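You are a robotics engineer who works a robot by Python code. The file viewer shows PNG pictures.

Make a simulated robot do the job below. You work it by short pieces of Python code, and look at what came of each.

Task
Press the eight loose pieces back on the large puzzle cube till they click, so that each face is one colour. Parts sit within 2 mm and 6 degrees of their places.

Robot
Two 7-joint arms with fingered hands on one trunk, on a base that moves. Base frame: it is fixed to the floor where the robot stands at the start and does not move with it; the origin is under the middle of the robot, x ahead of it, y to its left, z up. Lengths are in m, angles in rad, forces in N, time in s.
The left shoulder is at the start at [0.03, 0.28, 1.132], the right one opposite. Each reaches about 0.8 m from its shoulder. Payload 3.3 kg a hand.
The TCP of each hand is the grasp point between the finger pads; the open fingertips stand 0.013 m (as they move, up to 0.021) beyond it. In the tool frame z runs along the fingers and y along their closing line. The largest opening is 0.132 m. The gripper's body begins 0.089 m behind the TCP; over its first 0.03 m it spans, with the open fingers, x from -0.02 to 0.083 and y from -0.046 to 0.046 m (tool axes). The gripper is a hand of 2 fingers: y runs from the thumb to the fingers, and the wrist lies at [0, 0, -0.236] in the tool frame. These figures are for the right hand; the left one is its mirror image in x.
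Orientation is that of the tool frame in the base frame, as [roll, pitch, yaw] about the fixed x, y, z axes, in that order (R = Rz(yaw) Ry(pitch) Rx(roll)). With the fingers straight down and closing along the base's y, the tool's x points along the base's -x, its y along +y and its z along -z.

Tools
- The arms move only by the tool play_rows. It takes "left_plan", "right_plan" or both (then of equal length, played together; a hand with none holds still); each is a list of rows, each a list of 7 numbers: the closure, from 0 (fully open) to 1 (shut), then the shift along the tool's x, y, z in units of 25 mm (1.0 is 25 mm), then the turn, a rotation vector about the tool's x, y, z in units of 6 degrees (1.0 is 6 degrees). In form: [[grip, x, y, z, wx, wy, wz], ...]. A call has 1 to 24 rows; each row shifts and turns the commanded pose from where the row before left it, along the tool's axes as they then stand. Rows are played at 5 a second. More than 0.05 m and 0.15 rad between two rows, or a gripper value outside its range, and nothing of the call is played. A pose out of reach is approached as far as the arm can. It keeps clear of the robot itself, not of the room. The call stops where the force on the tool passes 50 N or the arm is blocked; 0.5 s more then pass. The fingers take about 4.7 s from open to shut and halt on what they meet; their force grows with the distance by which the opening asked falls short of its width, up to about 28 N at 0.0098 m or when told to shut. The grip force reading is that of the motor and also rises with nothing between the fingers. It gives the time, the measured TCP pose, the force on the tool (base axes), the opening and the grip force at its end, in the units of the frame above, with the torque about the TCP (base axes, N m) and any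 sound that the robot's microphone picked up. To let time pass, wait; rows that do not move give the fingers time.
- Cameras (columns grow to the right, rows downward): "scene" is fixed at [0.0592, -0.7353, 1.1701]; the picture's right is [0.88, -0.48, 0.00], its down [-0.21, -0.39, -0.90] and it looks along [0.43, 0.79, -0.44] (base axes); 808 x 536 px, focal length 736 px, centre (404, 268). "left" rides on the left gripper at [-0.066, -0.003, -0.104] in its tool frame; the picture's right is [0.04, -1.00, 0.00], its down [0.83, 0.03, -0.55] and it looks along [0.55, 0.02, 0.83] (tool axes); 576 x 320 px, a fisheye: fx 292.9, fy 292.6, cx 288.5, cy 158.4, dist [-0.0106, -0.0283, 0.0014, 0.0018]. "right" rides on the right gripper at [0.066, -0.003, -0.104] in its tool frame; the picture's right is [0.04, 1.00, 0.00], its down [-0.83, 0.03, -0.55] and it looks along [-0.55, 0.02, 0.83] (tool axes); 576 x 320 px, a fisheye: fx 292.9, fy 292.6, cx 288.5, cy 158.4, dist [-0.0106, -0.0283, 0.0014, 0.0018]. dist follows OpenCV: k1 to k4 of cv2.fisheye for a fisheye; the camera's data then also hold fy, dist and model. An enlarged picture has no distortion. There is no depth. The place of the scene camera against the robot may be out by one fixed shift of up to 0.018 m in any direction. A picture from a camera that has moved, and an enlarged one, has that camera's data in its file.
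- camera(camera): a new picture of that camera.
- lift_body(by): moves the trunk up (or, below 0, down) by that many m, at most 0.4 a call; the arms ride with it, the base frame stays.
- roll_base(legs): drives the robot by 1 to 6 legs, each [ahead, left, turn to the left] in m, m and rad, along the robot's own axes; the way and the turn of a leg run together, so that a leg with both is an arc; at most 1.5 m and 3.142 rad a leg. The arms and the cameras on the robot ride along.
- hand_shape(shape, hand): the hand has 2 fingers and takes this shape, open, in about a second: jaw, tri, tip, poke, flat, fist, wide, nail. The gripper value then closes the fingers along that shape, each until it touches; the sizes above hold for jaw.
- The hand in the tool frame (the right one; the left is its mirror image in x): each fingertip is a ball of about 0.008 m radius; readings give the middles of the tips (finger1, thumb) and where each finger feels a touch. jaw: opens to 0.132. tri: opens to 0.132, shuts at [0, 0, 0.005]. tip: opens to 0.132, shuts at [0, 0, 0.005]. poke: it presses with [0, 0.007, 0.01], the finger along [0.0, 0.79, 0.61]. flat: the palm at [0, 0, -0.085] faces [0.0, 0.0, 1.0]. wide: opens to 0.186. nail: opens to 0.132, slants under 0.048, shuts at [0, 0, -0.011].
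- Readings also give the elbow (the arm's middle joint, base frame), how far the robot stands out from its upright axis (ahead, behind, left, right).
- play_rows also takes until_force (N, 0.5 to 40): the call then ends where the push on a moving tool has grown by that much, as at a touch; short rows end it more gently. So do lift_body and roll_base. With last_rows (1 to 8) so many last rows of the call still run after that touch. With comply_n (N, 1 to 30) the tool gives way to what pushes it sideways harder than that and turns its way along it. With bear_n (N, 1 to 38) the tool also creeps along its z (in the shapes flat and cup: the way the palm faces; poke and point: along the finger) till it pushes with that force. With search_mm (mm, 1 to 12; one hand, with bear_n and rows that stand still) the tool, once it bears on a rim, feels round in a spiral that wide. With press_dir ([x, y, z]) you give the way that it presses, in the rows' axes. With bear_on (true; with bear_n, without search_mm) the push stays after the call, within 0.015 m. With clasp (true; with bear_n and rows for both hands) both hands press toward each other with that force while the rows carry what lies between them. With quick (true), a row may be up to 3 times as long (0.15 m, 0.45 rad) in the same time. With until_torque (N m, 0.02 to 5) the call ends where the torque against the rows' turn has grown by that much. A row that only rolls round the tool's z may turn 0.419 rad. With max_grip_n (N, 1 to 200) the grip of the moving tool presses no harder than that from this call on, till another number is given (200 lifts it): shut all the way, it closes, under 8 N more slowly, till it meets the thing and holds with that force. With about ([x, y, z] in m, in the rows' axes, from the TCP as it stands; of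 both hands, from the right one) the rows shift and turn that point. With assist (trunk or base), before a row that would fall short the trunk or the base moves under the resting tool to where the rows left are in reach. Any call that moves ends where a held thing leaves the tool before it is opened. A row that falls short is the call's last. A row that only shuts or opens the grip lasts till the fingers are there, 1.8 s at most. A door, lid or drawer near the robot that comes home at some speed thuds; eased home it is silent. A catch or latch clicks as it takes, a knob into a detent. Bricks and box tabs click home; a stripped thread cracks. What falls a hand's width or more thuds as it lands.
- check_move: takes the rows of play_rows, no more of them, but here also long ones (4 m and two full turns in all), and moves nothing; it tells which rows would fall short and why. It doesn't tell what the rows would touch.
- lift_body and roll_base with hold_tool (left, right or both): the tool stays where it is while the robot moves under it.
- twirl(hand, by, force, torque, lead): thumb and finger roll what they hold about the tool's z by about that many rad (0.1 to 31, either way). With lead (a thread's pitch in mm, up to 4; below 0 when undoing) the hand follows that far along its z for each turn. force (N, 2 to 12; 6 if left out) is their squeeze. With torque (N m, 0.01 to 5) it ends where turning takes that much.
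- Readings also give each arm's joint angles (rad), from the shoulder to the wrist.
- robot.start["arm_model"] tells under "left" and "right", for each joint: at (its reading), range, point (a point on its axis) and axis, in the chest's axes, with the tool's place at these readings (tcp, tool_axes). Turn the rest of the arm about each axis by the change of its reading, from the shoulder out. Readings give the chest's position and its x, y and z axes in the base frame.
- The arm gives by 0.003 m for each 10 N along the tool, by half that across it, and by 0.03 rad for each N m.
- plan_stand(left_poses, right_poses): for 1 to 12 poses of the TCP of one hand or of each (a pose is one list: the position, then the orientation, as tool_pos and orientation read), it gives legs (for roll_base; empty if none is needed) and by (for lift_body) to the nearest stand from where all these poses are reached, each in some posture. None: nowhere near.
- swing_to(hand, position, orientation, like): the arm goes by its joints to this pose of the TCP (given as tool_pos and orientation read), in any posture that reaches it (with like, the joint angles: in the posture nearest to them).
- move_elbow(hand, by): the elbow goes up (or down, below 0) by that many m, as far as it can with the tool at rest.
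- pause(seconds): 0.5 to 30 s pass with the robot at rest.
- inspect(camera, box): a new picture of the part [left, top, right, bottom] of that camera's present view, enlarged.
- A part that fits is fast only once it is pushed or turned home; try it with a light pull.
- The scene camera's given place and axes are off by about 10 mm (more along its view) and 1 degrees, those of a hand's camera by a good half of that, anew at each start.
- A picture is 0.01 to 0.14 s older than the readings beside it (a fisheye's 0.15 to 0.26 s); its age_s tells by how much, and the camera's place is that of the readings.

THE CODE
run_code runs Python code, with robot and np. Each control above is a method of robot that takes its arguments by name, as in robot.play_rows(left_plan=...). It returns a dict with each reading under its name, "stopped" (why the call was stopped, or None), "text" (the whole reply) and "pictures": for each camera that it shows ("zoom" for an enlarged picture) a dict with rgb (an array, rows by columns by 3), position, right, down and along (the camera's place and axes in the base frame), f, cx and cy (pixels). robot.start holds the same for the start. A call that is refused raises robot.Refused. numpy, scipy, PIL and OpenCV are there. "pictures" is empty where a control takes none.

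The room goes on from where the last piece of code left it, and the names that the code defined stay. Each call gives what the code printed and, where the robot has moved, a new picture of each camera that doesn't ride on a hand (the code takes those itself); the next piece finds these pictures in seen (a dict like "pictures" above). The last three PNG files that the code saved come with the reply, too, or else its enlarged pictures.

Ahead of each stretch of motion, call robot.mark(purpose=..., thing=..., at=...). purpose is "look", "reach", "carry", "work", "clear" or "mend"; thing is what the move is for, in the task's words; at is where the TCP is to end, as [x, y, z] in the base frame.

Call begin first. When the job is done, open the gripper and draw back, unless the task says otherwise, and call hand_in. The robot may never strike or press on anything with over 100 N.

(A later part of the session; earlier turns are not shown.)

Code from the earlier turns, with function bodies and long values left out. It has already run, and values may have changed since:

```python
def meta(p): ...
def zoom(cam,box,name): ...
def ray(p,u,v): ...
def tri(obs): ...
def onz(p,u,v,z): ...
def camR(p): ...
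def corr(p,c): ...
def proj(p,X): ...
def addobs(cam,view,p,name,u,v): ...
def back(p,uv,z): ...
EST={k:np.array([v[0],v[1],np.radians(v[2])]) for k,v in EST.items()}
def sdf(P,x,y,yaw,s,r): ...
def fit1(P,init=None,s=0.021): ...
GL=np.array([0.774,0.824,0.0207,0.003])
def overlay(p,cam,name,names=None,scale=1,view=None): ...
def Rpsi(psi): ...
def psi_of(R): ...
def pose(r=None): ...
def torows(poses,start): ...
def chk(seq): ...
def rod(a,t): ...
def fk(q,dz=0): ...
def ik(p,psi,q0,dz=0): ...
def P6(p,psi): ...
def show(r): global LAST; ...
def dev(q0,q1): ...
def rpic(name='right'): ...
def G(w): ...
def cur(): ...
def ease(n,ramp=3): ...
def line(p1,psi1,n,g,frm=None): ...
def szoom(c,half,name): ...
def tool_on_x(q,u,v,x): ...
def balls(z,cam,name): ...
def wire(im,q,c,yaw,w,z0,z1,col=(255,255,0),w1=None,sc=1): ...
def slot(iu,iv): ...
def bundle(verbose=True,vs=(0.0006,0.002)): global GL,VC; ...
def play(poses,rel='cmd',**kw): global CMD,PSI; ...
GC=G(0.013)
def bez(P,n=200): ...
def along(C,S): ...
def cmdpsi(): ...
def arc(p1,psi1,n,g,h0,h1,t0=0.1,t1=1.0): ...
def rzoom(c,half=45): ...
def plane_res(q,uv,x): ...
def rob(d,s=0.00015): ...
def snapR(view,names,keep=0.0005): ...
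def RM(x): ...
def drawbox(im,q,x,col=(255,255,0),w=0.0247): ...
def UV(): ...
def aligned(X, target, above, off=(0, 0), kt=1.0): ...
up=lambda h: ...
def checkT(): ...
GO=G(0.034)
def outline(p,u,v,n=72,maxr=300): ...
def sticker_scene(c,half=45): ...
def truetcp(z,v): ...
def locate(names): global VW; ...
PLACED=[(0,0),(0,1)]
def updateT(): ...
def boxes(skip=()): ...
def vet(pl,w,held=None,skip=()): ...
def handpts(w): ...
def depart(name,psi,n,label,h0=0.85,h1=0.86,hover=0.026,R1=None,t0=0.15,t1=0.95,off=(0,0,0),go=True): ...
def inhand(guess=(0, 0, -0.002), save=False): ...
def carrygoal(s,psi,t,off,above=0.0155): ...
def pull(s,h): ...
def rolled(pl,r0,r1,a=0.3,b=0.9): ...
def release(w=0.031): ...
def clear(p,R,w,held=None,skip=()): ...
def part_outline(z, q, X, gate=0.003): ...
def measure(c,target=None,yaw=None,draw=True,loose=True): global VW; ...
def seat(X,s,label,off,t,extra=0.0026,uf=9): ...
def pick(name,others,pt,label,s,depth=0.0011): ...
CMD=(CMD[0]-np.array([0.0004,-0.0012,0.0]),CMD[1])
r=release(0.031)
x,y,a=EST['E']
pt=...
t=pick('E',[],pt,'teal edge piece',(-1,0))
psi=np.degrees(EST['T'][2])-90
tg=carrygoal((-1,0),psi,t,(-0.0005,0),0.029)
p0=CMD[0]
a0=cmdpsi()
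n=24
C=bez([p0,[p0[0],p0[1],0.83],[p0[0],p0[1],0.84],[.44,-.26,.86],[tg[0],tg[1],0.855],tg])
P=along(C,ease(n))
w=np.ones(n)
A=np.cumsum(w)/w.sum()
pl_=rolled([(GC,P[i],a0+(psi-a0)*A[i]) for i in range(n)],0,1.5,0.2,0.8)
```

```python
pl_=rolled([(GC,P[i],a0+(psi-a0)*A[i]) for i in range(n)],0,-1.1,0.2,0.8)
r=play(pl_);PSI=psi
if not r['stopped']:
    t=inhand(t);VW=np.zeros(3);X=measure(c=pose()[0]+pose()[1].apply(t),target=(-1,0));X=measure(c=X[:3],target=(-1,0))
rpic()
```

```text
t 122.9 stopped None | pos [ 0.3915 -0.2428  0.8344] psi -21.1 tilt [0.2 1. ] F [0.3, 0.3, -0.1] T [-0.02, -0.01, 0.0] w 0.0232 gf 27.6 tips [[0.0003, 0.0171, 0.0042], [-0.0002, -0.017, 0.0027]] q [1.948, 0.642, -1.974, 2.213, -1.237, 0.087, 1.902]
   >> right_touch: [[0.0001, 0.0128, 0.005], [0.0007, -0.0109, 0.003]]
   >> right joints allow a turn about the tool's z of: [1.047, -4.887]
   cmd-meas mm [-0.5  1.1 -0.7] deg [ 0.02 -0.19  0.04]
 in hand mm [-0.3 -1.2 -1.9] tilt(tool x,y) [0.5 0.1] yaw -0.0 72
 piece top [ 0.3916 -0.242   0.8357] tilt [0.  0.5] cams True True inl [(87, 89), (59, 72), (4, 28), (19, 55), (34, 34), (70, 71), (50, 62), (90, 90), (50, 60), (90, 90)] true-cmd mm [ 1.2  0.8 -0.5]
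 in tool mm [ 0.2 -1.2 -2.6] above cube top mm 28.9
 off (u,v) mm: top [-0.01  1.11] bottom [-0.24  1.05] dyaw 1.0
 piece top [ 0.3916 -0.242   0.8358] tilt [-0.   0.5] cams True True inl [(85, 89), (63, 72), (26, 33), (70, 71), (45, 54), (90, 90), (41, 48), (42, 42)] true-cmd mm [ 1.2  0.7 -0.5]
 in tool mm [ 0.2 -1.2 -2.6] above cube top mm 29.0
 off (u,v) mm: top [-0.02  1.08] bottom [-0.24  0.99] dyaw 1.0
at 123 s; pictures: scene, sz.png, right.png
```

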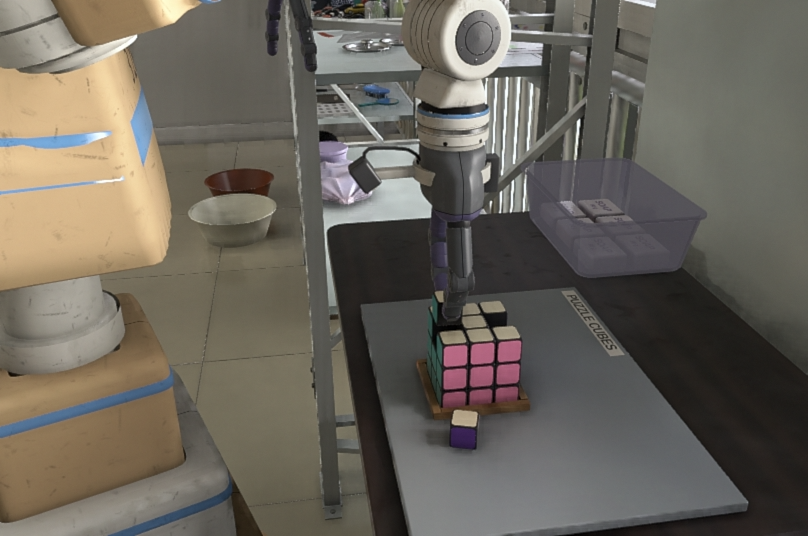

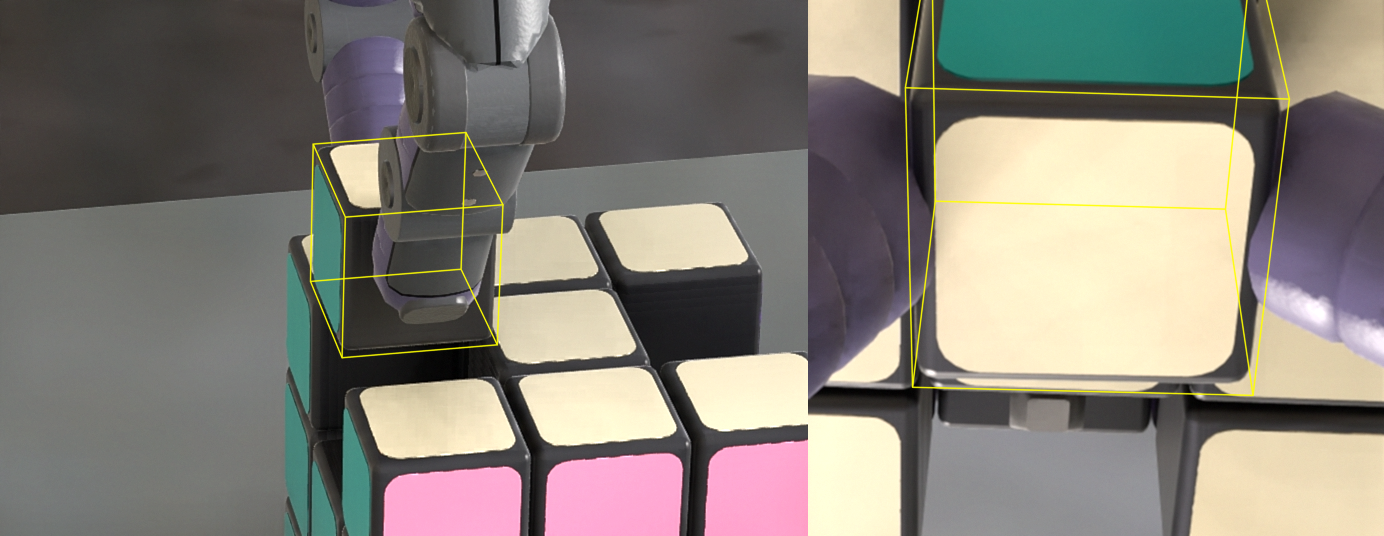

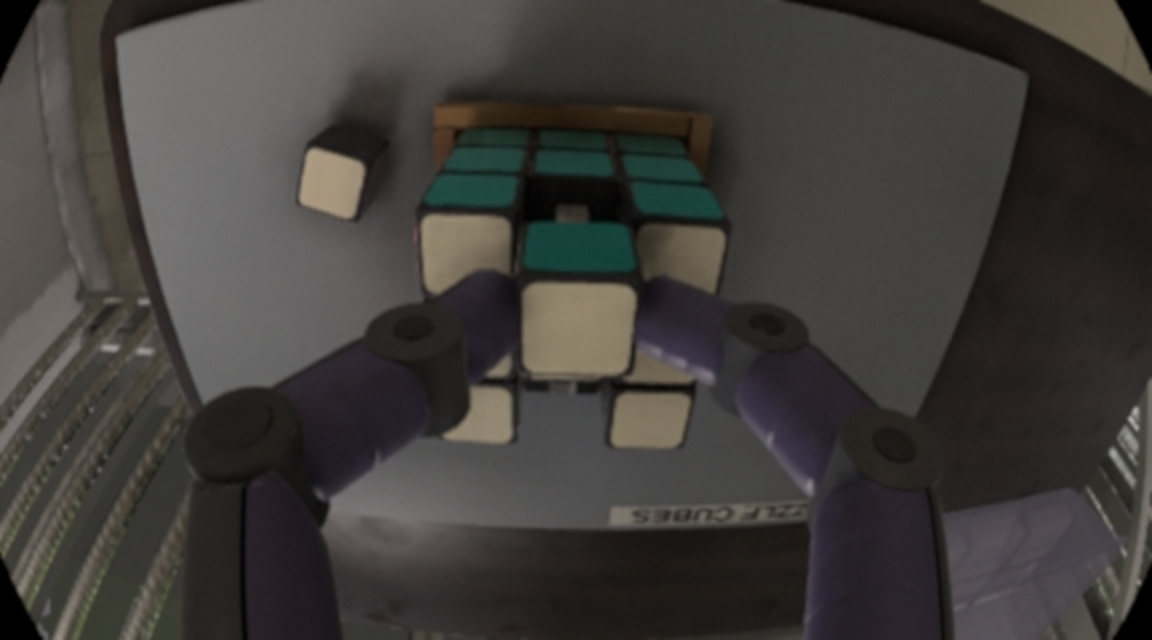

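```python
p1,R1=aligned(X,(-1,0),0.026,(-0.0003,0),kt=0.8)
r=play([(GC,p1+up(0.0016),R1),(GC,p1,R1)])
X=measure(c=np.r_[slot(-1,0),GL[1]+0.026],target=(-1,0))
```

```text
t 123.7 stopped None | pos [ 0.3896 -0.2434  0.8313] psi -22.1 tilt [0.75 1.09] F [-0.3, 0.4, 0.2] T [0.04, -0.01, 0.01] w 0.0232 gf 28.3 tips [[0.0003, 0.0171, 0.0042], [-0.0002, -0.017, 0.0027]] q [1.941, 0.649, -1.976, 2.231, -1.234, 0.061, 1.929]
   >> right_touch: [[-0.0002, 0.0122, 0.0037], [-0.0009, -0.0115, 0.0029]]
   >> right joints allow a turn about the tool's z of: [1.047, -4.887]
   cmd-meas mm [ 0.8  0.8 -0.6] deg [-0.06 -0.1   0.09]
 piece top [ 0.3901 -0.2424  0.8329] tilt [0.4 0.3] cams True True inl [(82, 87), (60, 86), (11, 25), (26, 26), (67, 68), (51, 63), (43, 43), (31, 39), (46, 46)] true-cmd mm [ 0.2  1.1 -0.7]
 in tool mm [ 0.1 -0.9 -3. ] above cube top mm 26.2
 off (u,v) mm: top [-1.29  0.2 ] bottom [-1.47  0.3 ] dyaw -0.9
at 124 s; pictures: scene, sz.png
```

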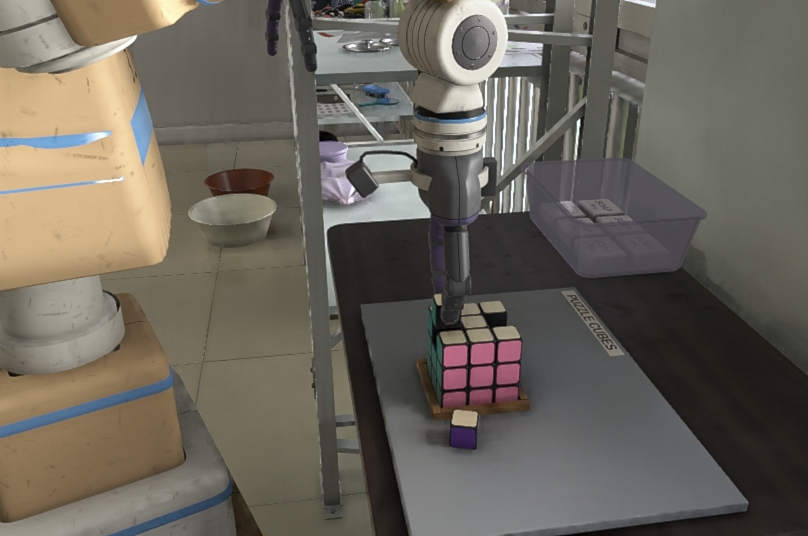

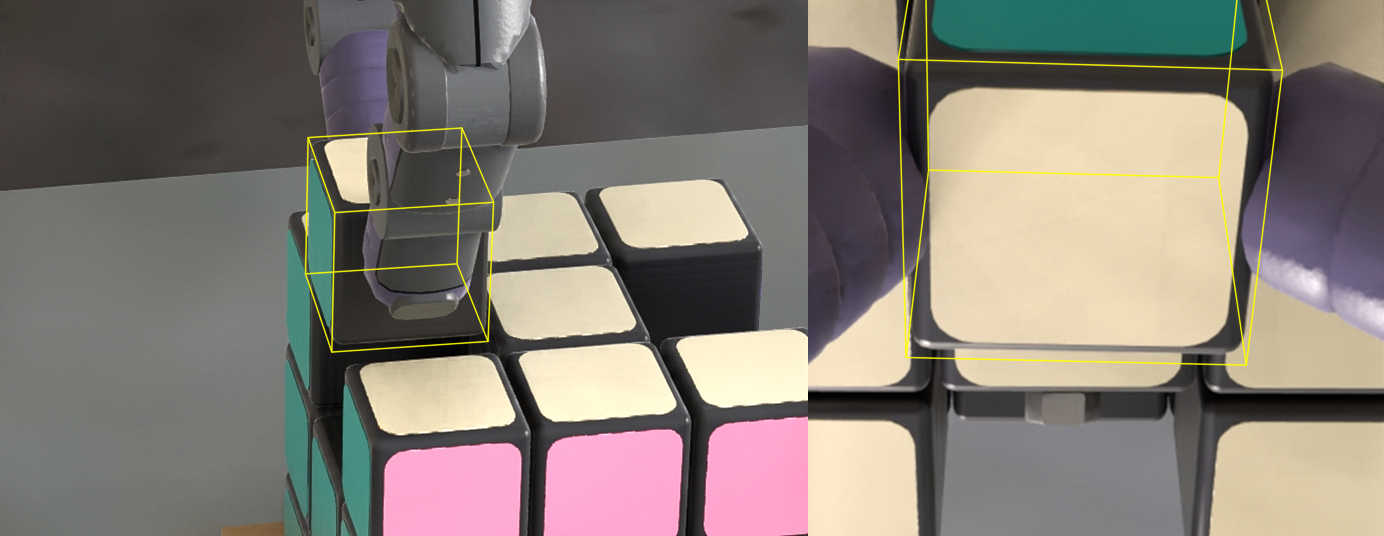

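```python
X2=X.copy();X2[5]+=np.radians(0.3)
p1,R1=aligned(X2,(-1,0),0.0,(-0.0001,0),kt=0.5);uu=np.r_[UV()[0],0]
r=play([(GC,p1+up(h)-uu*k,R1) for h,k in ((0.025,0.001),(0.023,0.0008),(0.0205,0.0004),(0.018,0),(0.016,0))],until_force=3)
X=measure(c=np.r_[slot(-1,0),pose()[0][2]+0.002],target=(-1,0));rpic()
```

```text
t 125.0 stopped None | pos [ 0.3916 -0.2424  0.8202] psi -21.7 tilt [0.61 1.21] F [-0.2, -0.2, 0.0] T [0.0, -0.03, 0.02] w 0.0232 gf 27.7 tips [[0.0003, 0.0171, 0.0042], [-0.0002, -0.017, 0.0027]] q [1.925, 0.637, -2.012, 2.21, -1.203, 0.035, 1.902]
   >> right_touch: [[-0.0001, 0.0122, 0.0047], [-0.0004, -0.0115, 0.0028]]
   >> right joints allow a turn about the tool's z of: [1.047, -4.887]
   cmd-meas mm [-0.2 -0.8  0.3] deg [-0.35 -0.38  0.28]
 piece top [ 0.3916 -0.2434  0.8235] tilt [-1.1 -2.7] cams True True inl [(59, 87), (60, 72), (31, 34), (56, 61), (58, 67), (44, 44), (27, 38), (41, 41)] true-cmd mm [0.8 0.8 0. ]
 in tool mm [ 0.2 -1.  -2.9] above cube top mm 16.7
 off (u,v) mm: top [ 0.5  -0.19] bottom [ 1.77 -0.2 ] dyaw -0.3
at 125 s; pictures: scene, sz.png, right.png
```

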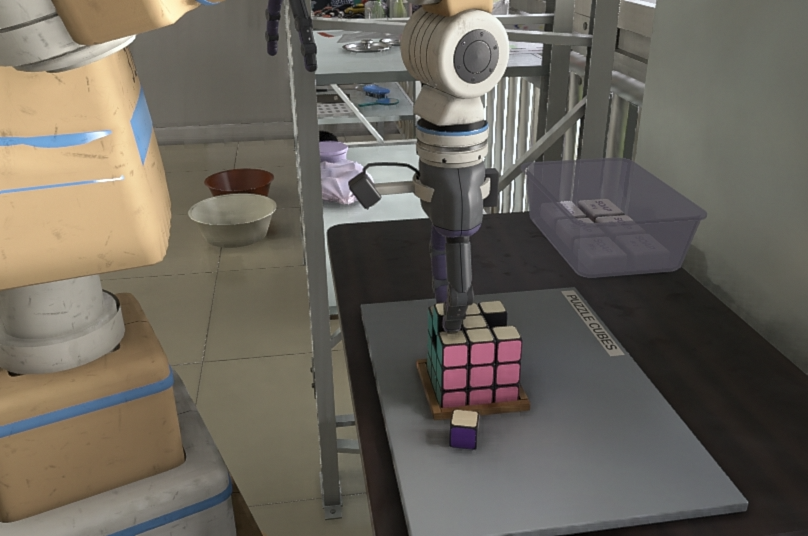

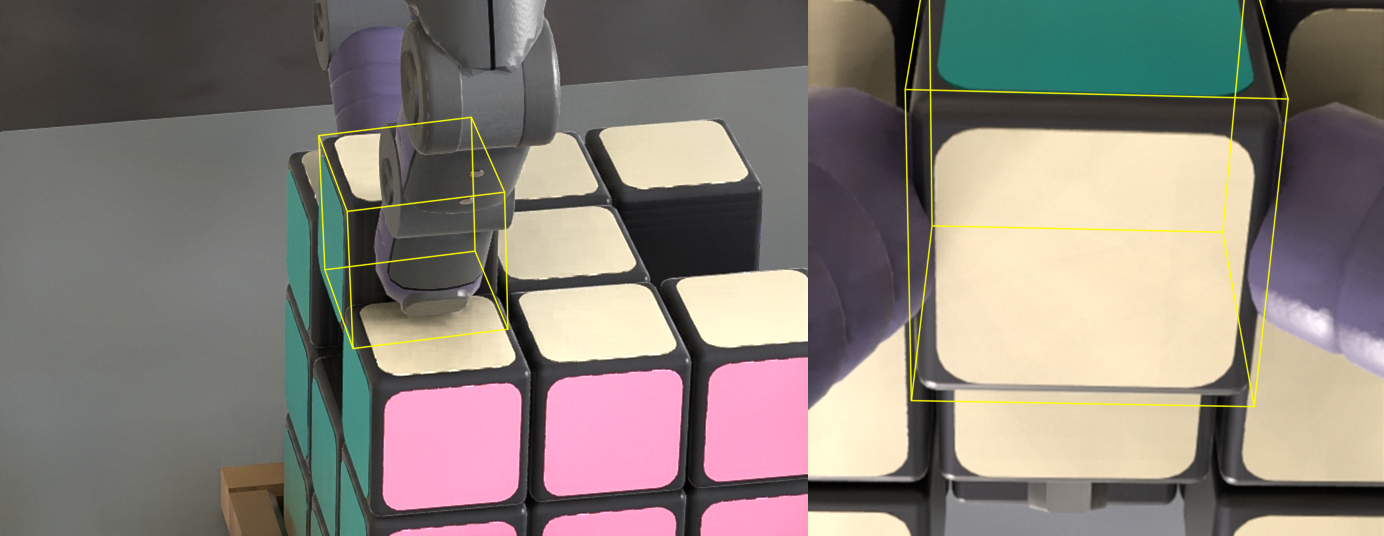

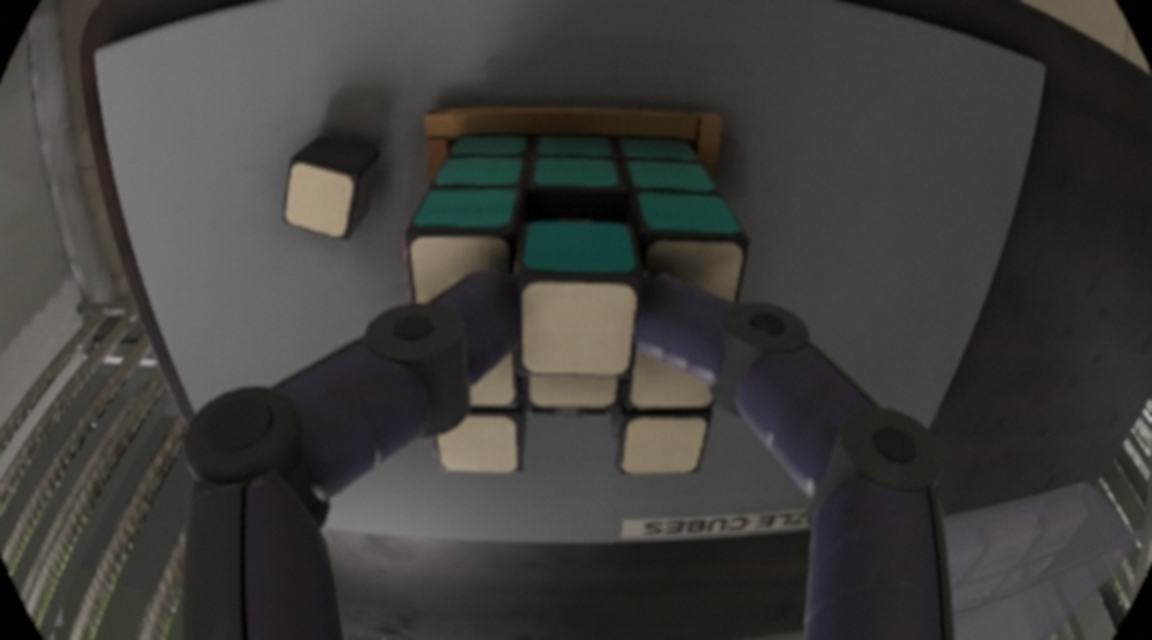

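```python
inhand(t)
p1=CMD[0]-up(0.0013);R1=CMD[1]
r=play([(GC,p1,R1),(G(0.030),p1,R1)])
szoom(np.r_[slot(-1,0),0.80],45,'sz2');rpic()
```

```text
in hand mm [-0.7 -1.  -2.3] tilt(tool x,y) [ 0.1 -0.5] yaw 0.1 69
t 125.9 stopped None | pos [ 0.3922 -0.2443  0.8197] psi -21.7 tilt [0.61 1.21] F [0.2, 0.3, 1.0] T [-0.02, 0.0, 0.0] w 0.0289 gf 0.0 tips [[0.001, 0.0197, 0.0036], [-0.0006, -0.0205, 0.0035]] q [1.925, 0.642, -2.014, 2.208, -1.203, 0.035, 1.897]
   >> right_touch: [-, [0.0017, -0.0201, 0.0122]]
   >> right joints allow a turn about the tool's z of: [1.047, -4.887]
   cmd-meas mm [-0.8  1.1 -0.5] deg [-0.35 -0.38  0.28]
at 126 s; pictures: scene, sz2.png, right.png
```

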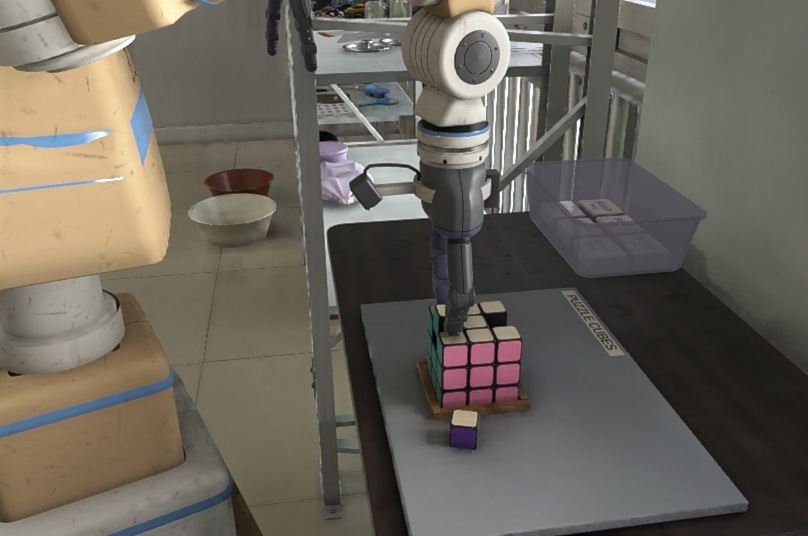

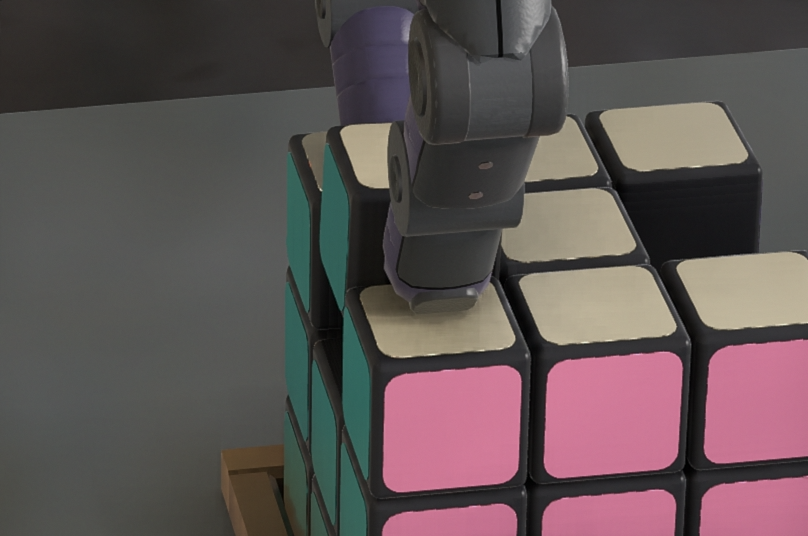

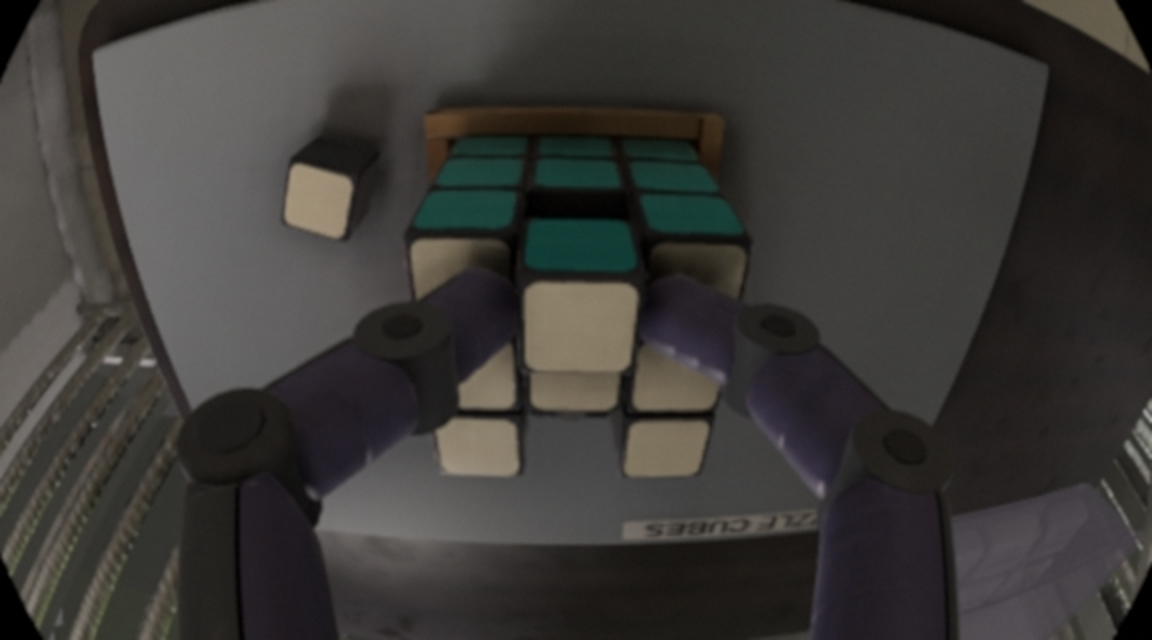

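```python
r=play([(G(0.036),CMD[0],CMD[1])])
szoom(np.r_[slot(-1,0),0.80],45,'sz2');rpic()
```

```text
t 126.8 stopped None | pos [ 0.3924 -0.2429  0.8217] psi -21.5 tilt [0.73 0.92] F [0.3, 1.8, 3.6] T [-0.1, 0.07, 0.01] w 0.04 gf 0.0 tips [[0.0002, 0.0252, 0.0054], [-0.0001, -0.0296, 0.0043]] q [1.927, 0.639, -2.012, 2.208, -1.204, 0.037, 1.899]
   >> right_mean force: [0.35, 0.65, 1.79]
   >> right_touch: [-, [0.0014, -0.0329, 0.0139]]
   >> right joints allow a turn about the tool's z of: [1.047, -4.887]
   cmd-meas mm [-1.  -0.3 -2.5] deg [-0.06 -0.25  0.05]
at 127 s; pictures: scene, sz2.png, right.png
```

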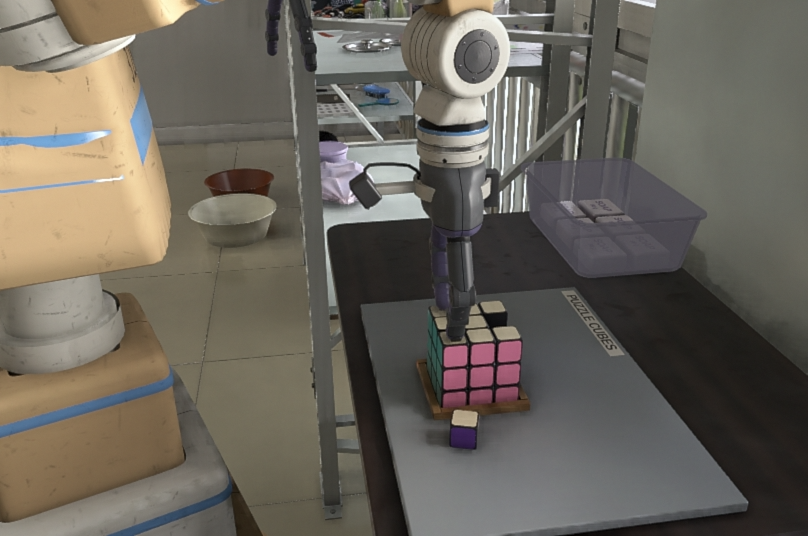

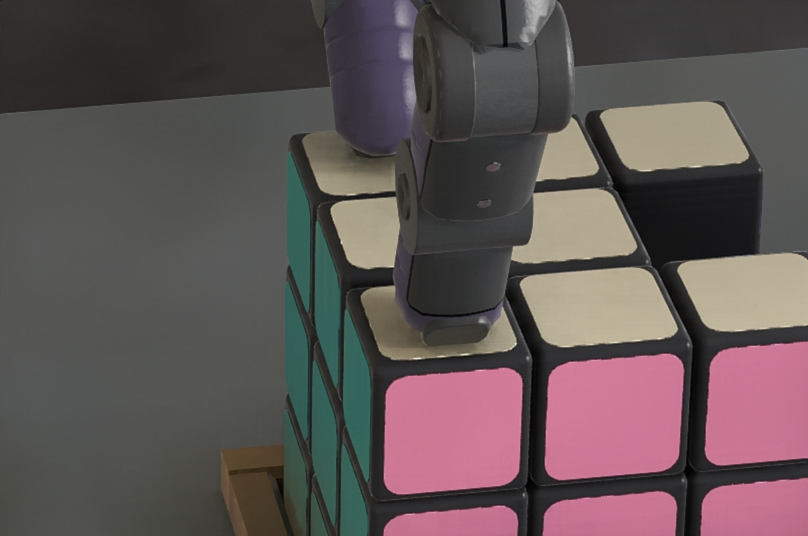

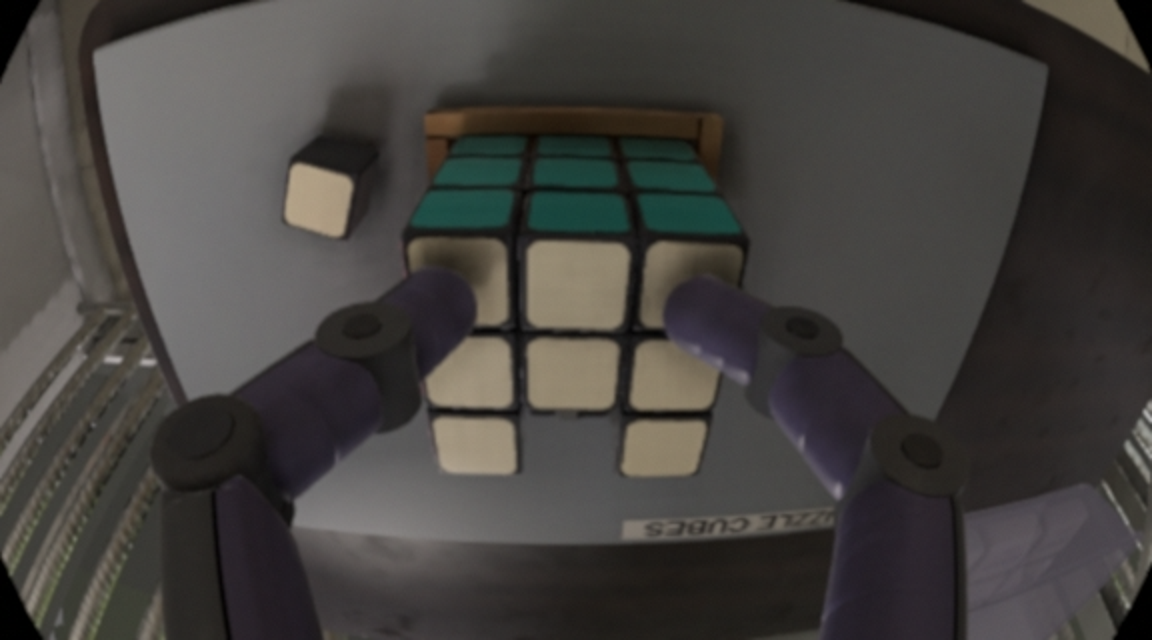

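```python
X=measure(c=np.r_[slot(-1,0),GL[1]+0.001],target=(-1,0),draw=False)
def press_top(s,label,psi):
    robot.mark(purpose='work',thing=label,at=[*map(float,slot(*s)),float(GL[1]+0.0125)])
    pt=pose()[0]+VW;p0=CMD[0];R1=Rpsi(psi)
    goal=np.r_[slot(*s),0]+R1.apply([0,0.001,0]);p1=np.r_[(p0+goal-pt)[:2],GL[1]+0.0185]
    pm=np.r_[p0[:2],p1[2]-0.001]
    play([(G(0.036),pm,CMD[1]),(G(0.03),p1,R1),(1.0,p1,R1)])
    szoom(np.r_[slot(*s),0.80],40,'sz2');rpic()
    return play([(1.0,p1-up(h),R1) for h in (0.002,0.004,0.0055,0.007,0.0085,0.010)],until_force=10)
r=press_top((-1,0),'teal edge piece',psi)
szoom(np.r_[slot(-1,0),0.80],40,'sz3')
```

```text
piece top [ 0.3913 -0.2427  0.8076] tilt [ 0.6 -0. ] cams True True inl [(90, 90), (68, 77), (89, 90), (61, 69), (46, 50), (55, 55), (61, 64), (90, 90), (59, 59), (90, 90)] true-cmd mm [1.7 1.  0.4]
 in tool mm [ 1.5 -1.4 12. ] above cube top mm 0.9
 off (u,v) mm: top [0.03 0.33] bottom [-0.05  0.56] dyaw -0.4
t 129.2 stopped None | pos [ 0.3913 -0.2438  0.8248] psi -21.1 tilt [ 0.05 -0.04] F [0.4, -0.4, -0.2] T [0.01, 0.03, 0.02] w 0.0 gf 3.3 tips [[0.0001, 0.0046, 0.0047], [-0.0005, -0.0051, 0.0039]] q [1.939, 0.623, -2.005, 2.208, -1.222, 0.065, 1.906]
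   >> right joints allow a turn about the tool's z of: [1.047, -4.887]
   cmd-meas mm [-1.4  0.7  0.5] deg [0.04 0.05 0.04]
t 130.7 stopped None | pos [ 0.3902 -0.2432  0.8197] psi -21.1 tilt [ 0.1  -0.06] F [-1.2, -1.7, 9.6] T [-0.04, 0.04, 0.04] w 0.0 gf 27.5 tips [[0.0002, 0.005, 0.0041], [-0.0002, -0.0049, 0.0023]] q [1.918, 0.618, -2.012, 2.197, -1.215, 0.042, 1.901]
   >> right joints allow a turn about the tool's z of: [1.047, -4.887]
   >> heard: snap
   cmd-meas mm [-0.3  0.1 -4.4] deg [0.06 0.1  0.04]
at 131 s; pictures: scene, sz2.png, right.png, sz3.png
```

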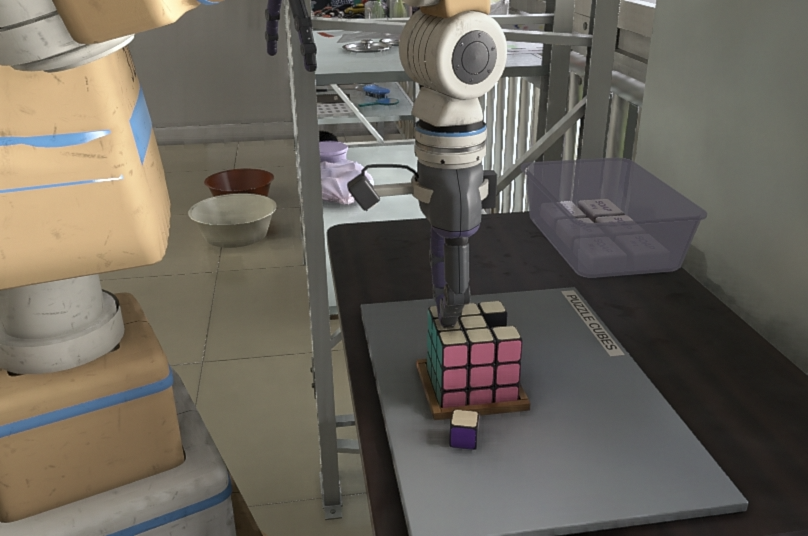

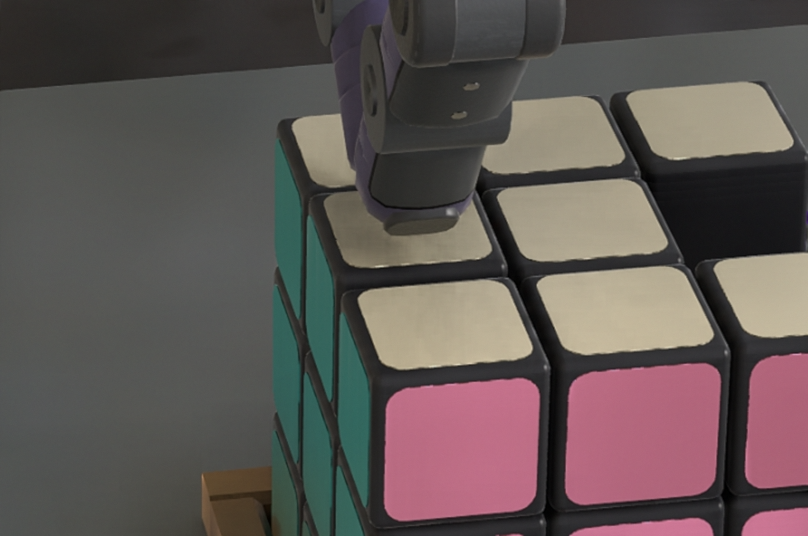

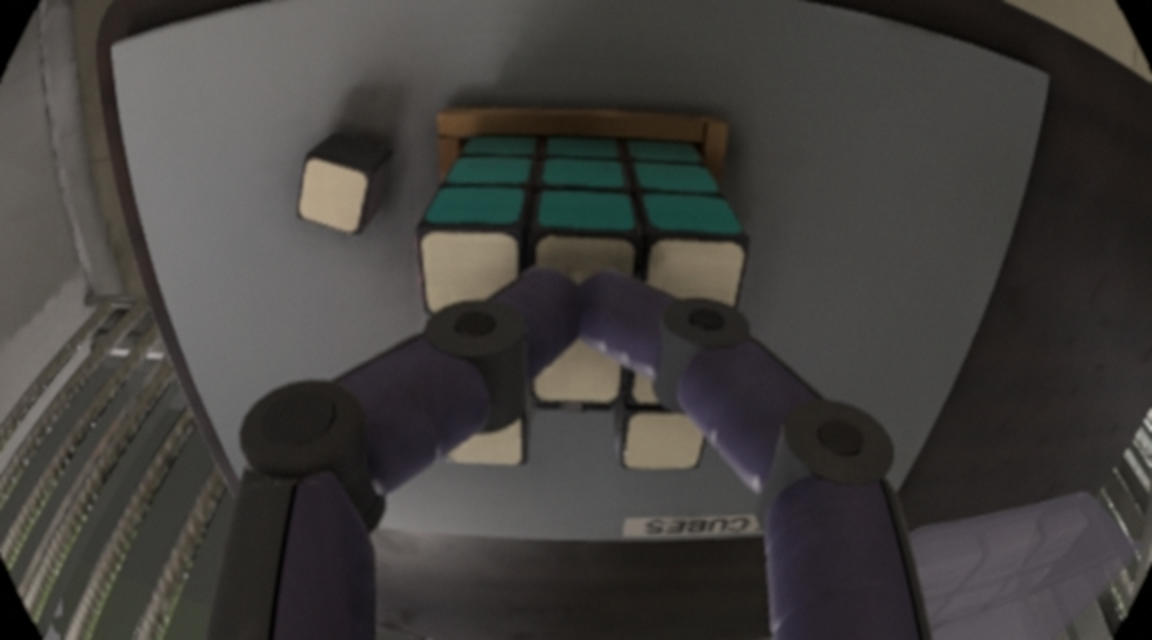

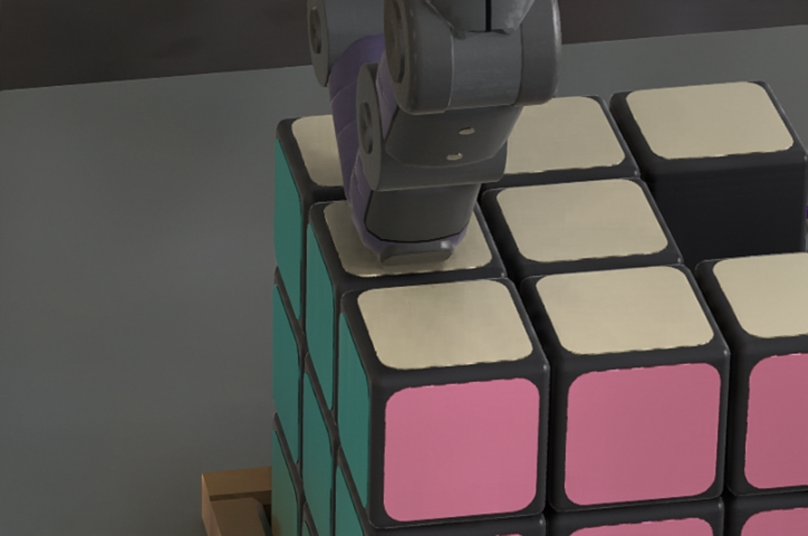

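```python
PLACED.append((-1,0))
x,y,a=EST['B']
print(clear(np.array([x,y,GL[0]-0.001]),Rpsi(np.degrees(a)),0.034,skip='B'))
pl_=arc([x,y,GL[0]+0.024],np.degrees(a),14,GO,0.85,0.865,t0=0.14,t1=0.86)
pl_=[(1.0 if i<2 else g,p,a_) for i,(g,p,a_) in enumerate(pl_)];vet(pl_,0.034)
if min(clear(p,Rpsi(a_),0.034)[0] for g,p,a_ in pl_[2:])>0.006:
    robot.mark(purpose='reach',thing='purple edge piece',at=[float(x),float(y),0.756])
    play(pl_);pt=locate(list('BT'))
rpic()
```

```text
(0.0182, 'tray')
[(-2, 'p(-1, -1)'), (5, 'p(-1, -1)'), (16, 'p(-1, -1)'), (25, 'p(-1, -1)'), (28, 'p(-1, 0)'), (26, 'p(-1, -1)'), (22, 'p(-1, -1)'), (15, 'p(-1, -1)'), (13, 'p(-1, -1)'), (18, 'p(-1, -1)'), (23, 'p(-1, -1)'), (22, 'B'), (16, 'B'), (15, 'B')]
 max step 12.923781694789088 mm 8.21394993866455 deg
t 134.1 stopped None | pos [ 0.3636 -0.3176  0.7817] psi 50.6 tilt [-0.44  0.06] F [0.0, -0.1, 0.2] T [0.01, 0.01, 0.02] w 0.0332 gf 0.0 tips [[0.0002, 0.0252, 0.0049], [0.0002, -0.0249, 0.0053]] q [1.88, 0.878, -2.162, 2.258, -1.166, -0.106, 0.422]
   >> right joints allow a turn about the tool's z of: [2.443, -3.316]
   cmd-meas mm [-0.8  0.5 -0.8] deg [-0.06 -0.44  0.08]
 located by ['B'] true [ 0.3612 -0.3174  0.7803] true-read [-2.4  0.2 -1.4] true-cmd [-1.6 -0.3 -0.6]
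at 134 s; pictures: scene, right.png
```

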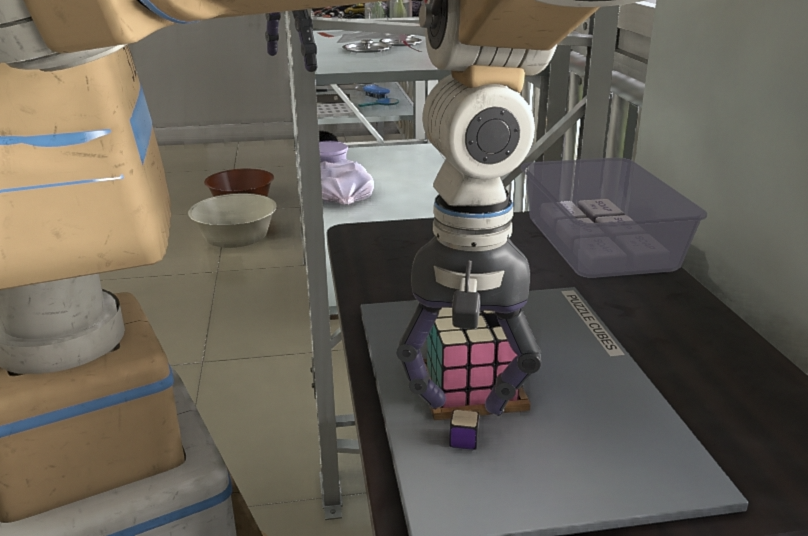

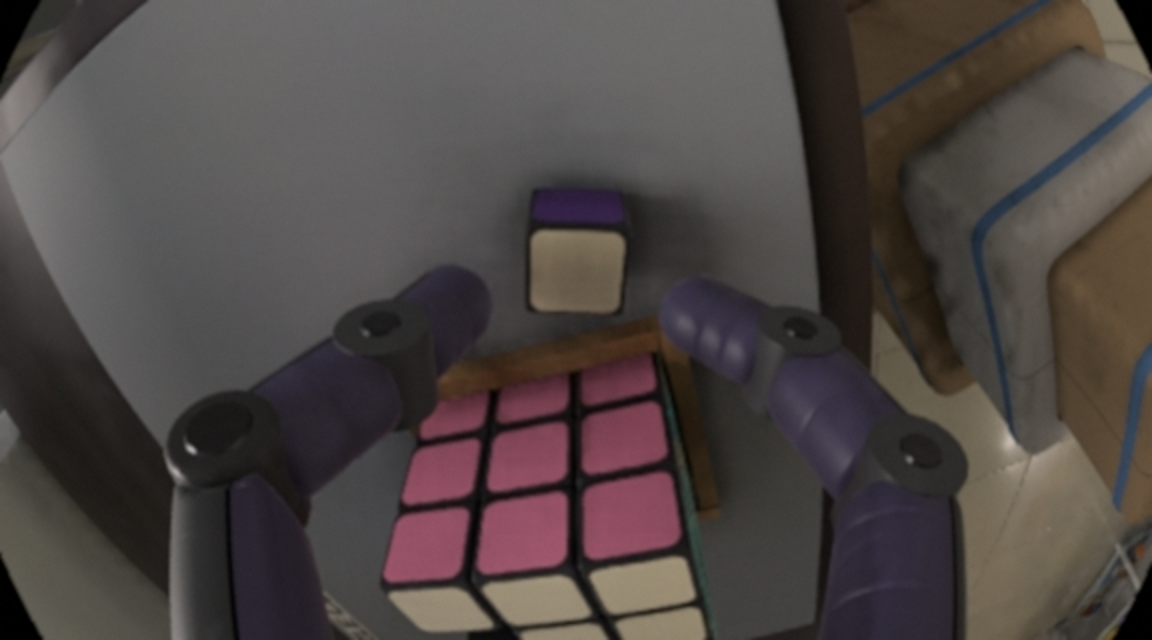

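```python
t=pick('B',[],pt,'purple edge piece',(1,0),depth=0.0014)
psi=np.degrees(EST['T'][2])+90
tg=carrygoal((1,0),psi,t,(0.001,0),0.029)
pl0=arc(tg,psi,16,GC,0.858,0.865,t0=0.06,t1=0.97);vet(pl0,0.022,t)
```

```text
[(26, 'p(-1, -1)'), (25, 'cube'), (22, 'tray'), (19, 'tray'), (18, 'tray')]
 max step 6.870820223339436 mm 0.0 deg
t 135.5 stopped None | pos [ 0.3643 -0.3167  0.7553] psi 50.6 tilt [-0.42 -0.1 ] F [0.4, 0.2, -0.6] T [0.0, 0.03, -0.02] w 0.0332 gf 0.0 tips [[0.0002, 0.0252, 0.0049], [0.0002, -0.0249, 0.0053]] q [1.798, 0.862, -2.176, 2.199, -1.121, -0.168, 0.377]
   >> right joints allow a turn about the tool's z of: [2.618, -3.316]
   cmd-meas mm [ 0.1 -0.1  1. ] deg [ 0.1  -0.42  0.08]
 located by ['B'] true [ 0.3633 -0.3172  0.7563] true-read [-1.  -0.5  1. ] true-cmd [-1.1 -0.4 -0.1]
 left to go mm [-0.5  0.1 -0.8]
 in hand mm [ 0.2  0.4 -0.4] tilt(tool x,y) [-0.1 -0.6] yaw 0.1 72
t 136.9 stopped None | pos [ 0.3646 -0.3178  0.756 ] psi 50.6 tilt [-0.35 -0.01] F [-0.1, 1.1, -0.2] T [-0.02, 0.0, 0.0] w 0.0216 gf 25.2 tips [[0.0005, 0.0182, 0.0039], [0.0, -0.0161, 0.004]] q [1.798, 0.862, -2.175, 2.201, -1.122, -0.168, 0.379]
   >> right_touch: [[0.0001, 0.0136, 0.0042], [0.0, -0.0113, 0.004]]
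   >> right joints allow a turn about the tool's z of: [2.618, -3.316]
   cmd-meas mm [-0.7  1.  -0.5] deg [ 0.01 -0.35  0.08]
 in hand mm [-0.1 -0.1 -2. ] tilt(tool x,y) [ 0.2 -0.7] yaw 0.1 72
t 137.8 stopped None | pos [ 0.365  -0.3184  0.7691] psi 50.6 tilt [-0.35 -0.01] F [0.2, -0.3, 0.3] T [0.03, 0.01, 0.0] w 0.0215 gf 24.4 tips [[0.0005, 0.0182, 0.0039], [0.0, -0.0161, 0.004]] q [1.833, 0.873, -2.162, 2.227, -1.147, -0.14, 0.398]
   >> right_touch: [[0.0003, 0.0132, 0.0039], [-0.0006, -0.0112, 0.0045]]
   >> right joints allow a turn about the tool's z of: [2.618, -3.316]
   cmd-meas mm [-1.1  1.6 -1.6] deg [ 0.01 -0.35  0.08]
 in hand mm [-0.1 -0.1 -1.9] tilt(tool x,y) [ 0.1 -0.8] yaw 0.1 72
[(17, 'tray'), (20, 'tray'), (27, 'cube'), (28, 'cube'), (26, 'p(-1, -1)'), (23, 'p(-1, -1)'), (20, 'p(-1, -1)'), (20, 'p(0, -1)'), (24, 'p(0, -1)'), (25, 'p(-1, -1)'), (25, 'p(0, -1)'), (23, 'p(0, -1)'), (19, 'p(0, -1)'), (12, 'p(0, -1)'), (6, 'p(0, 0)'), (4, 'p(1, -1)')]
 max step 13.052219173911563 mm 7.8833619322084925 deg
at 138 s; pictures: scene, ih.png
```

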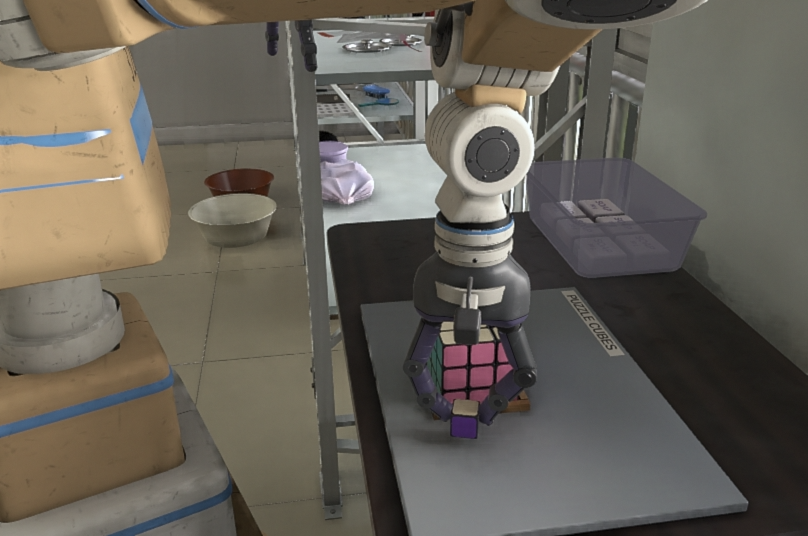

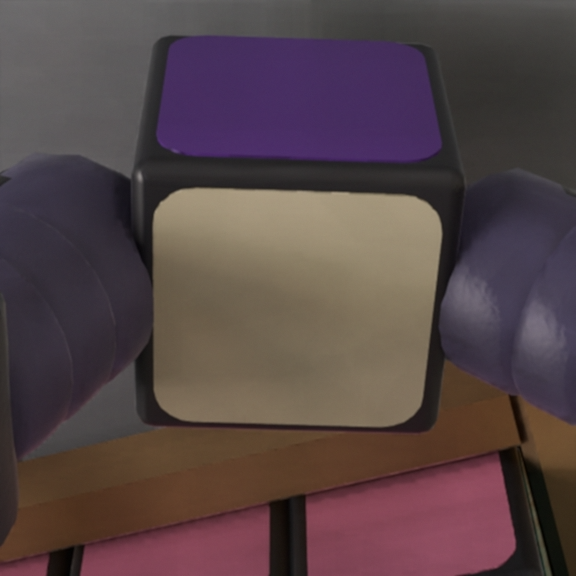

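```python
r=play(pl0)
if not r['stopped']:
    updateT();t=inhand(t);VW=np.zeros(3);X=measure(c=pose()[0]+pose()[1].apply(t),target=(1,0));X=measure(c=X[:3],target=(1,0))
rpic()
```

```text
t 141.3 stopped None | pos [ 0.4402 -0.2625  0.8335] psi -201.1 tilt [-0.15  0.4 ] F [0.3, -0.2, 0.1] T [0.03, 0.02, -0.01] w 0.0215 gf 25.2 tips [[0.0005, 0.0182, 0.0039], [0.0, -0.0161, 0.004]] q [2.016, 0.607, -2.119, 1.986, -1.15, 0.175, -1.447]
   >> right_touch: [[-0.0001, 0.0128, 0.004], [0.0, -0.0113, 0.004]]
   >> right joints allow a turn about the tool's z of: [4.538, -1.571]
   cmd-meas mm [-1.4  1.1  0.3] deg [-0.4  -0.15  0.06]
 cube moved mm [-0.14 -0.13] deg 0.05 n 6 res 2.7
 in hand mm [-0.2 -0.  -2. ] tilt(tool x,y) [ 0.9 -1.1] yaw 0.1 72
 piece top [ 0.4379 -0.2626  0.8356] tilt [0.9 0.4] cams True True inl [(90, 90), (34, 75), (55, 55), (42, 61), (90, 90), (71, 76), (62, 71), (56, 68), (90, 90)] true-cmd mm [-0.9 -1.2 -0.3]
 in tool mm [-0.1 -0.  -2.1] above cube top mm 28.9
 off (u,v) mm: top [ 0.69 -1.36] bottom [ 0.39 -1.04] dyaw -0.9
 piece top [ 0.4379 -0.2625  0.8356] tilt [1.  0.5] cams True True inl [(90, 90), (40, 71), (0, 39), (37, 42), (90, 90), (72, 72), (61, 75), (59, 70), (90, 90)] true-cmd mm [-0.8 -1.2 -0.3]
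 in tool mm [-0.2 -0.  -2.1] above cube top mm 28.8
 off (u,v) mm: top [ 0.66 -1.34] bottom [ 0.29 -1.  ] dyaw -0.9
at 141 s; pictures: scene, tmp.png, sz.png, right.png
```

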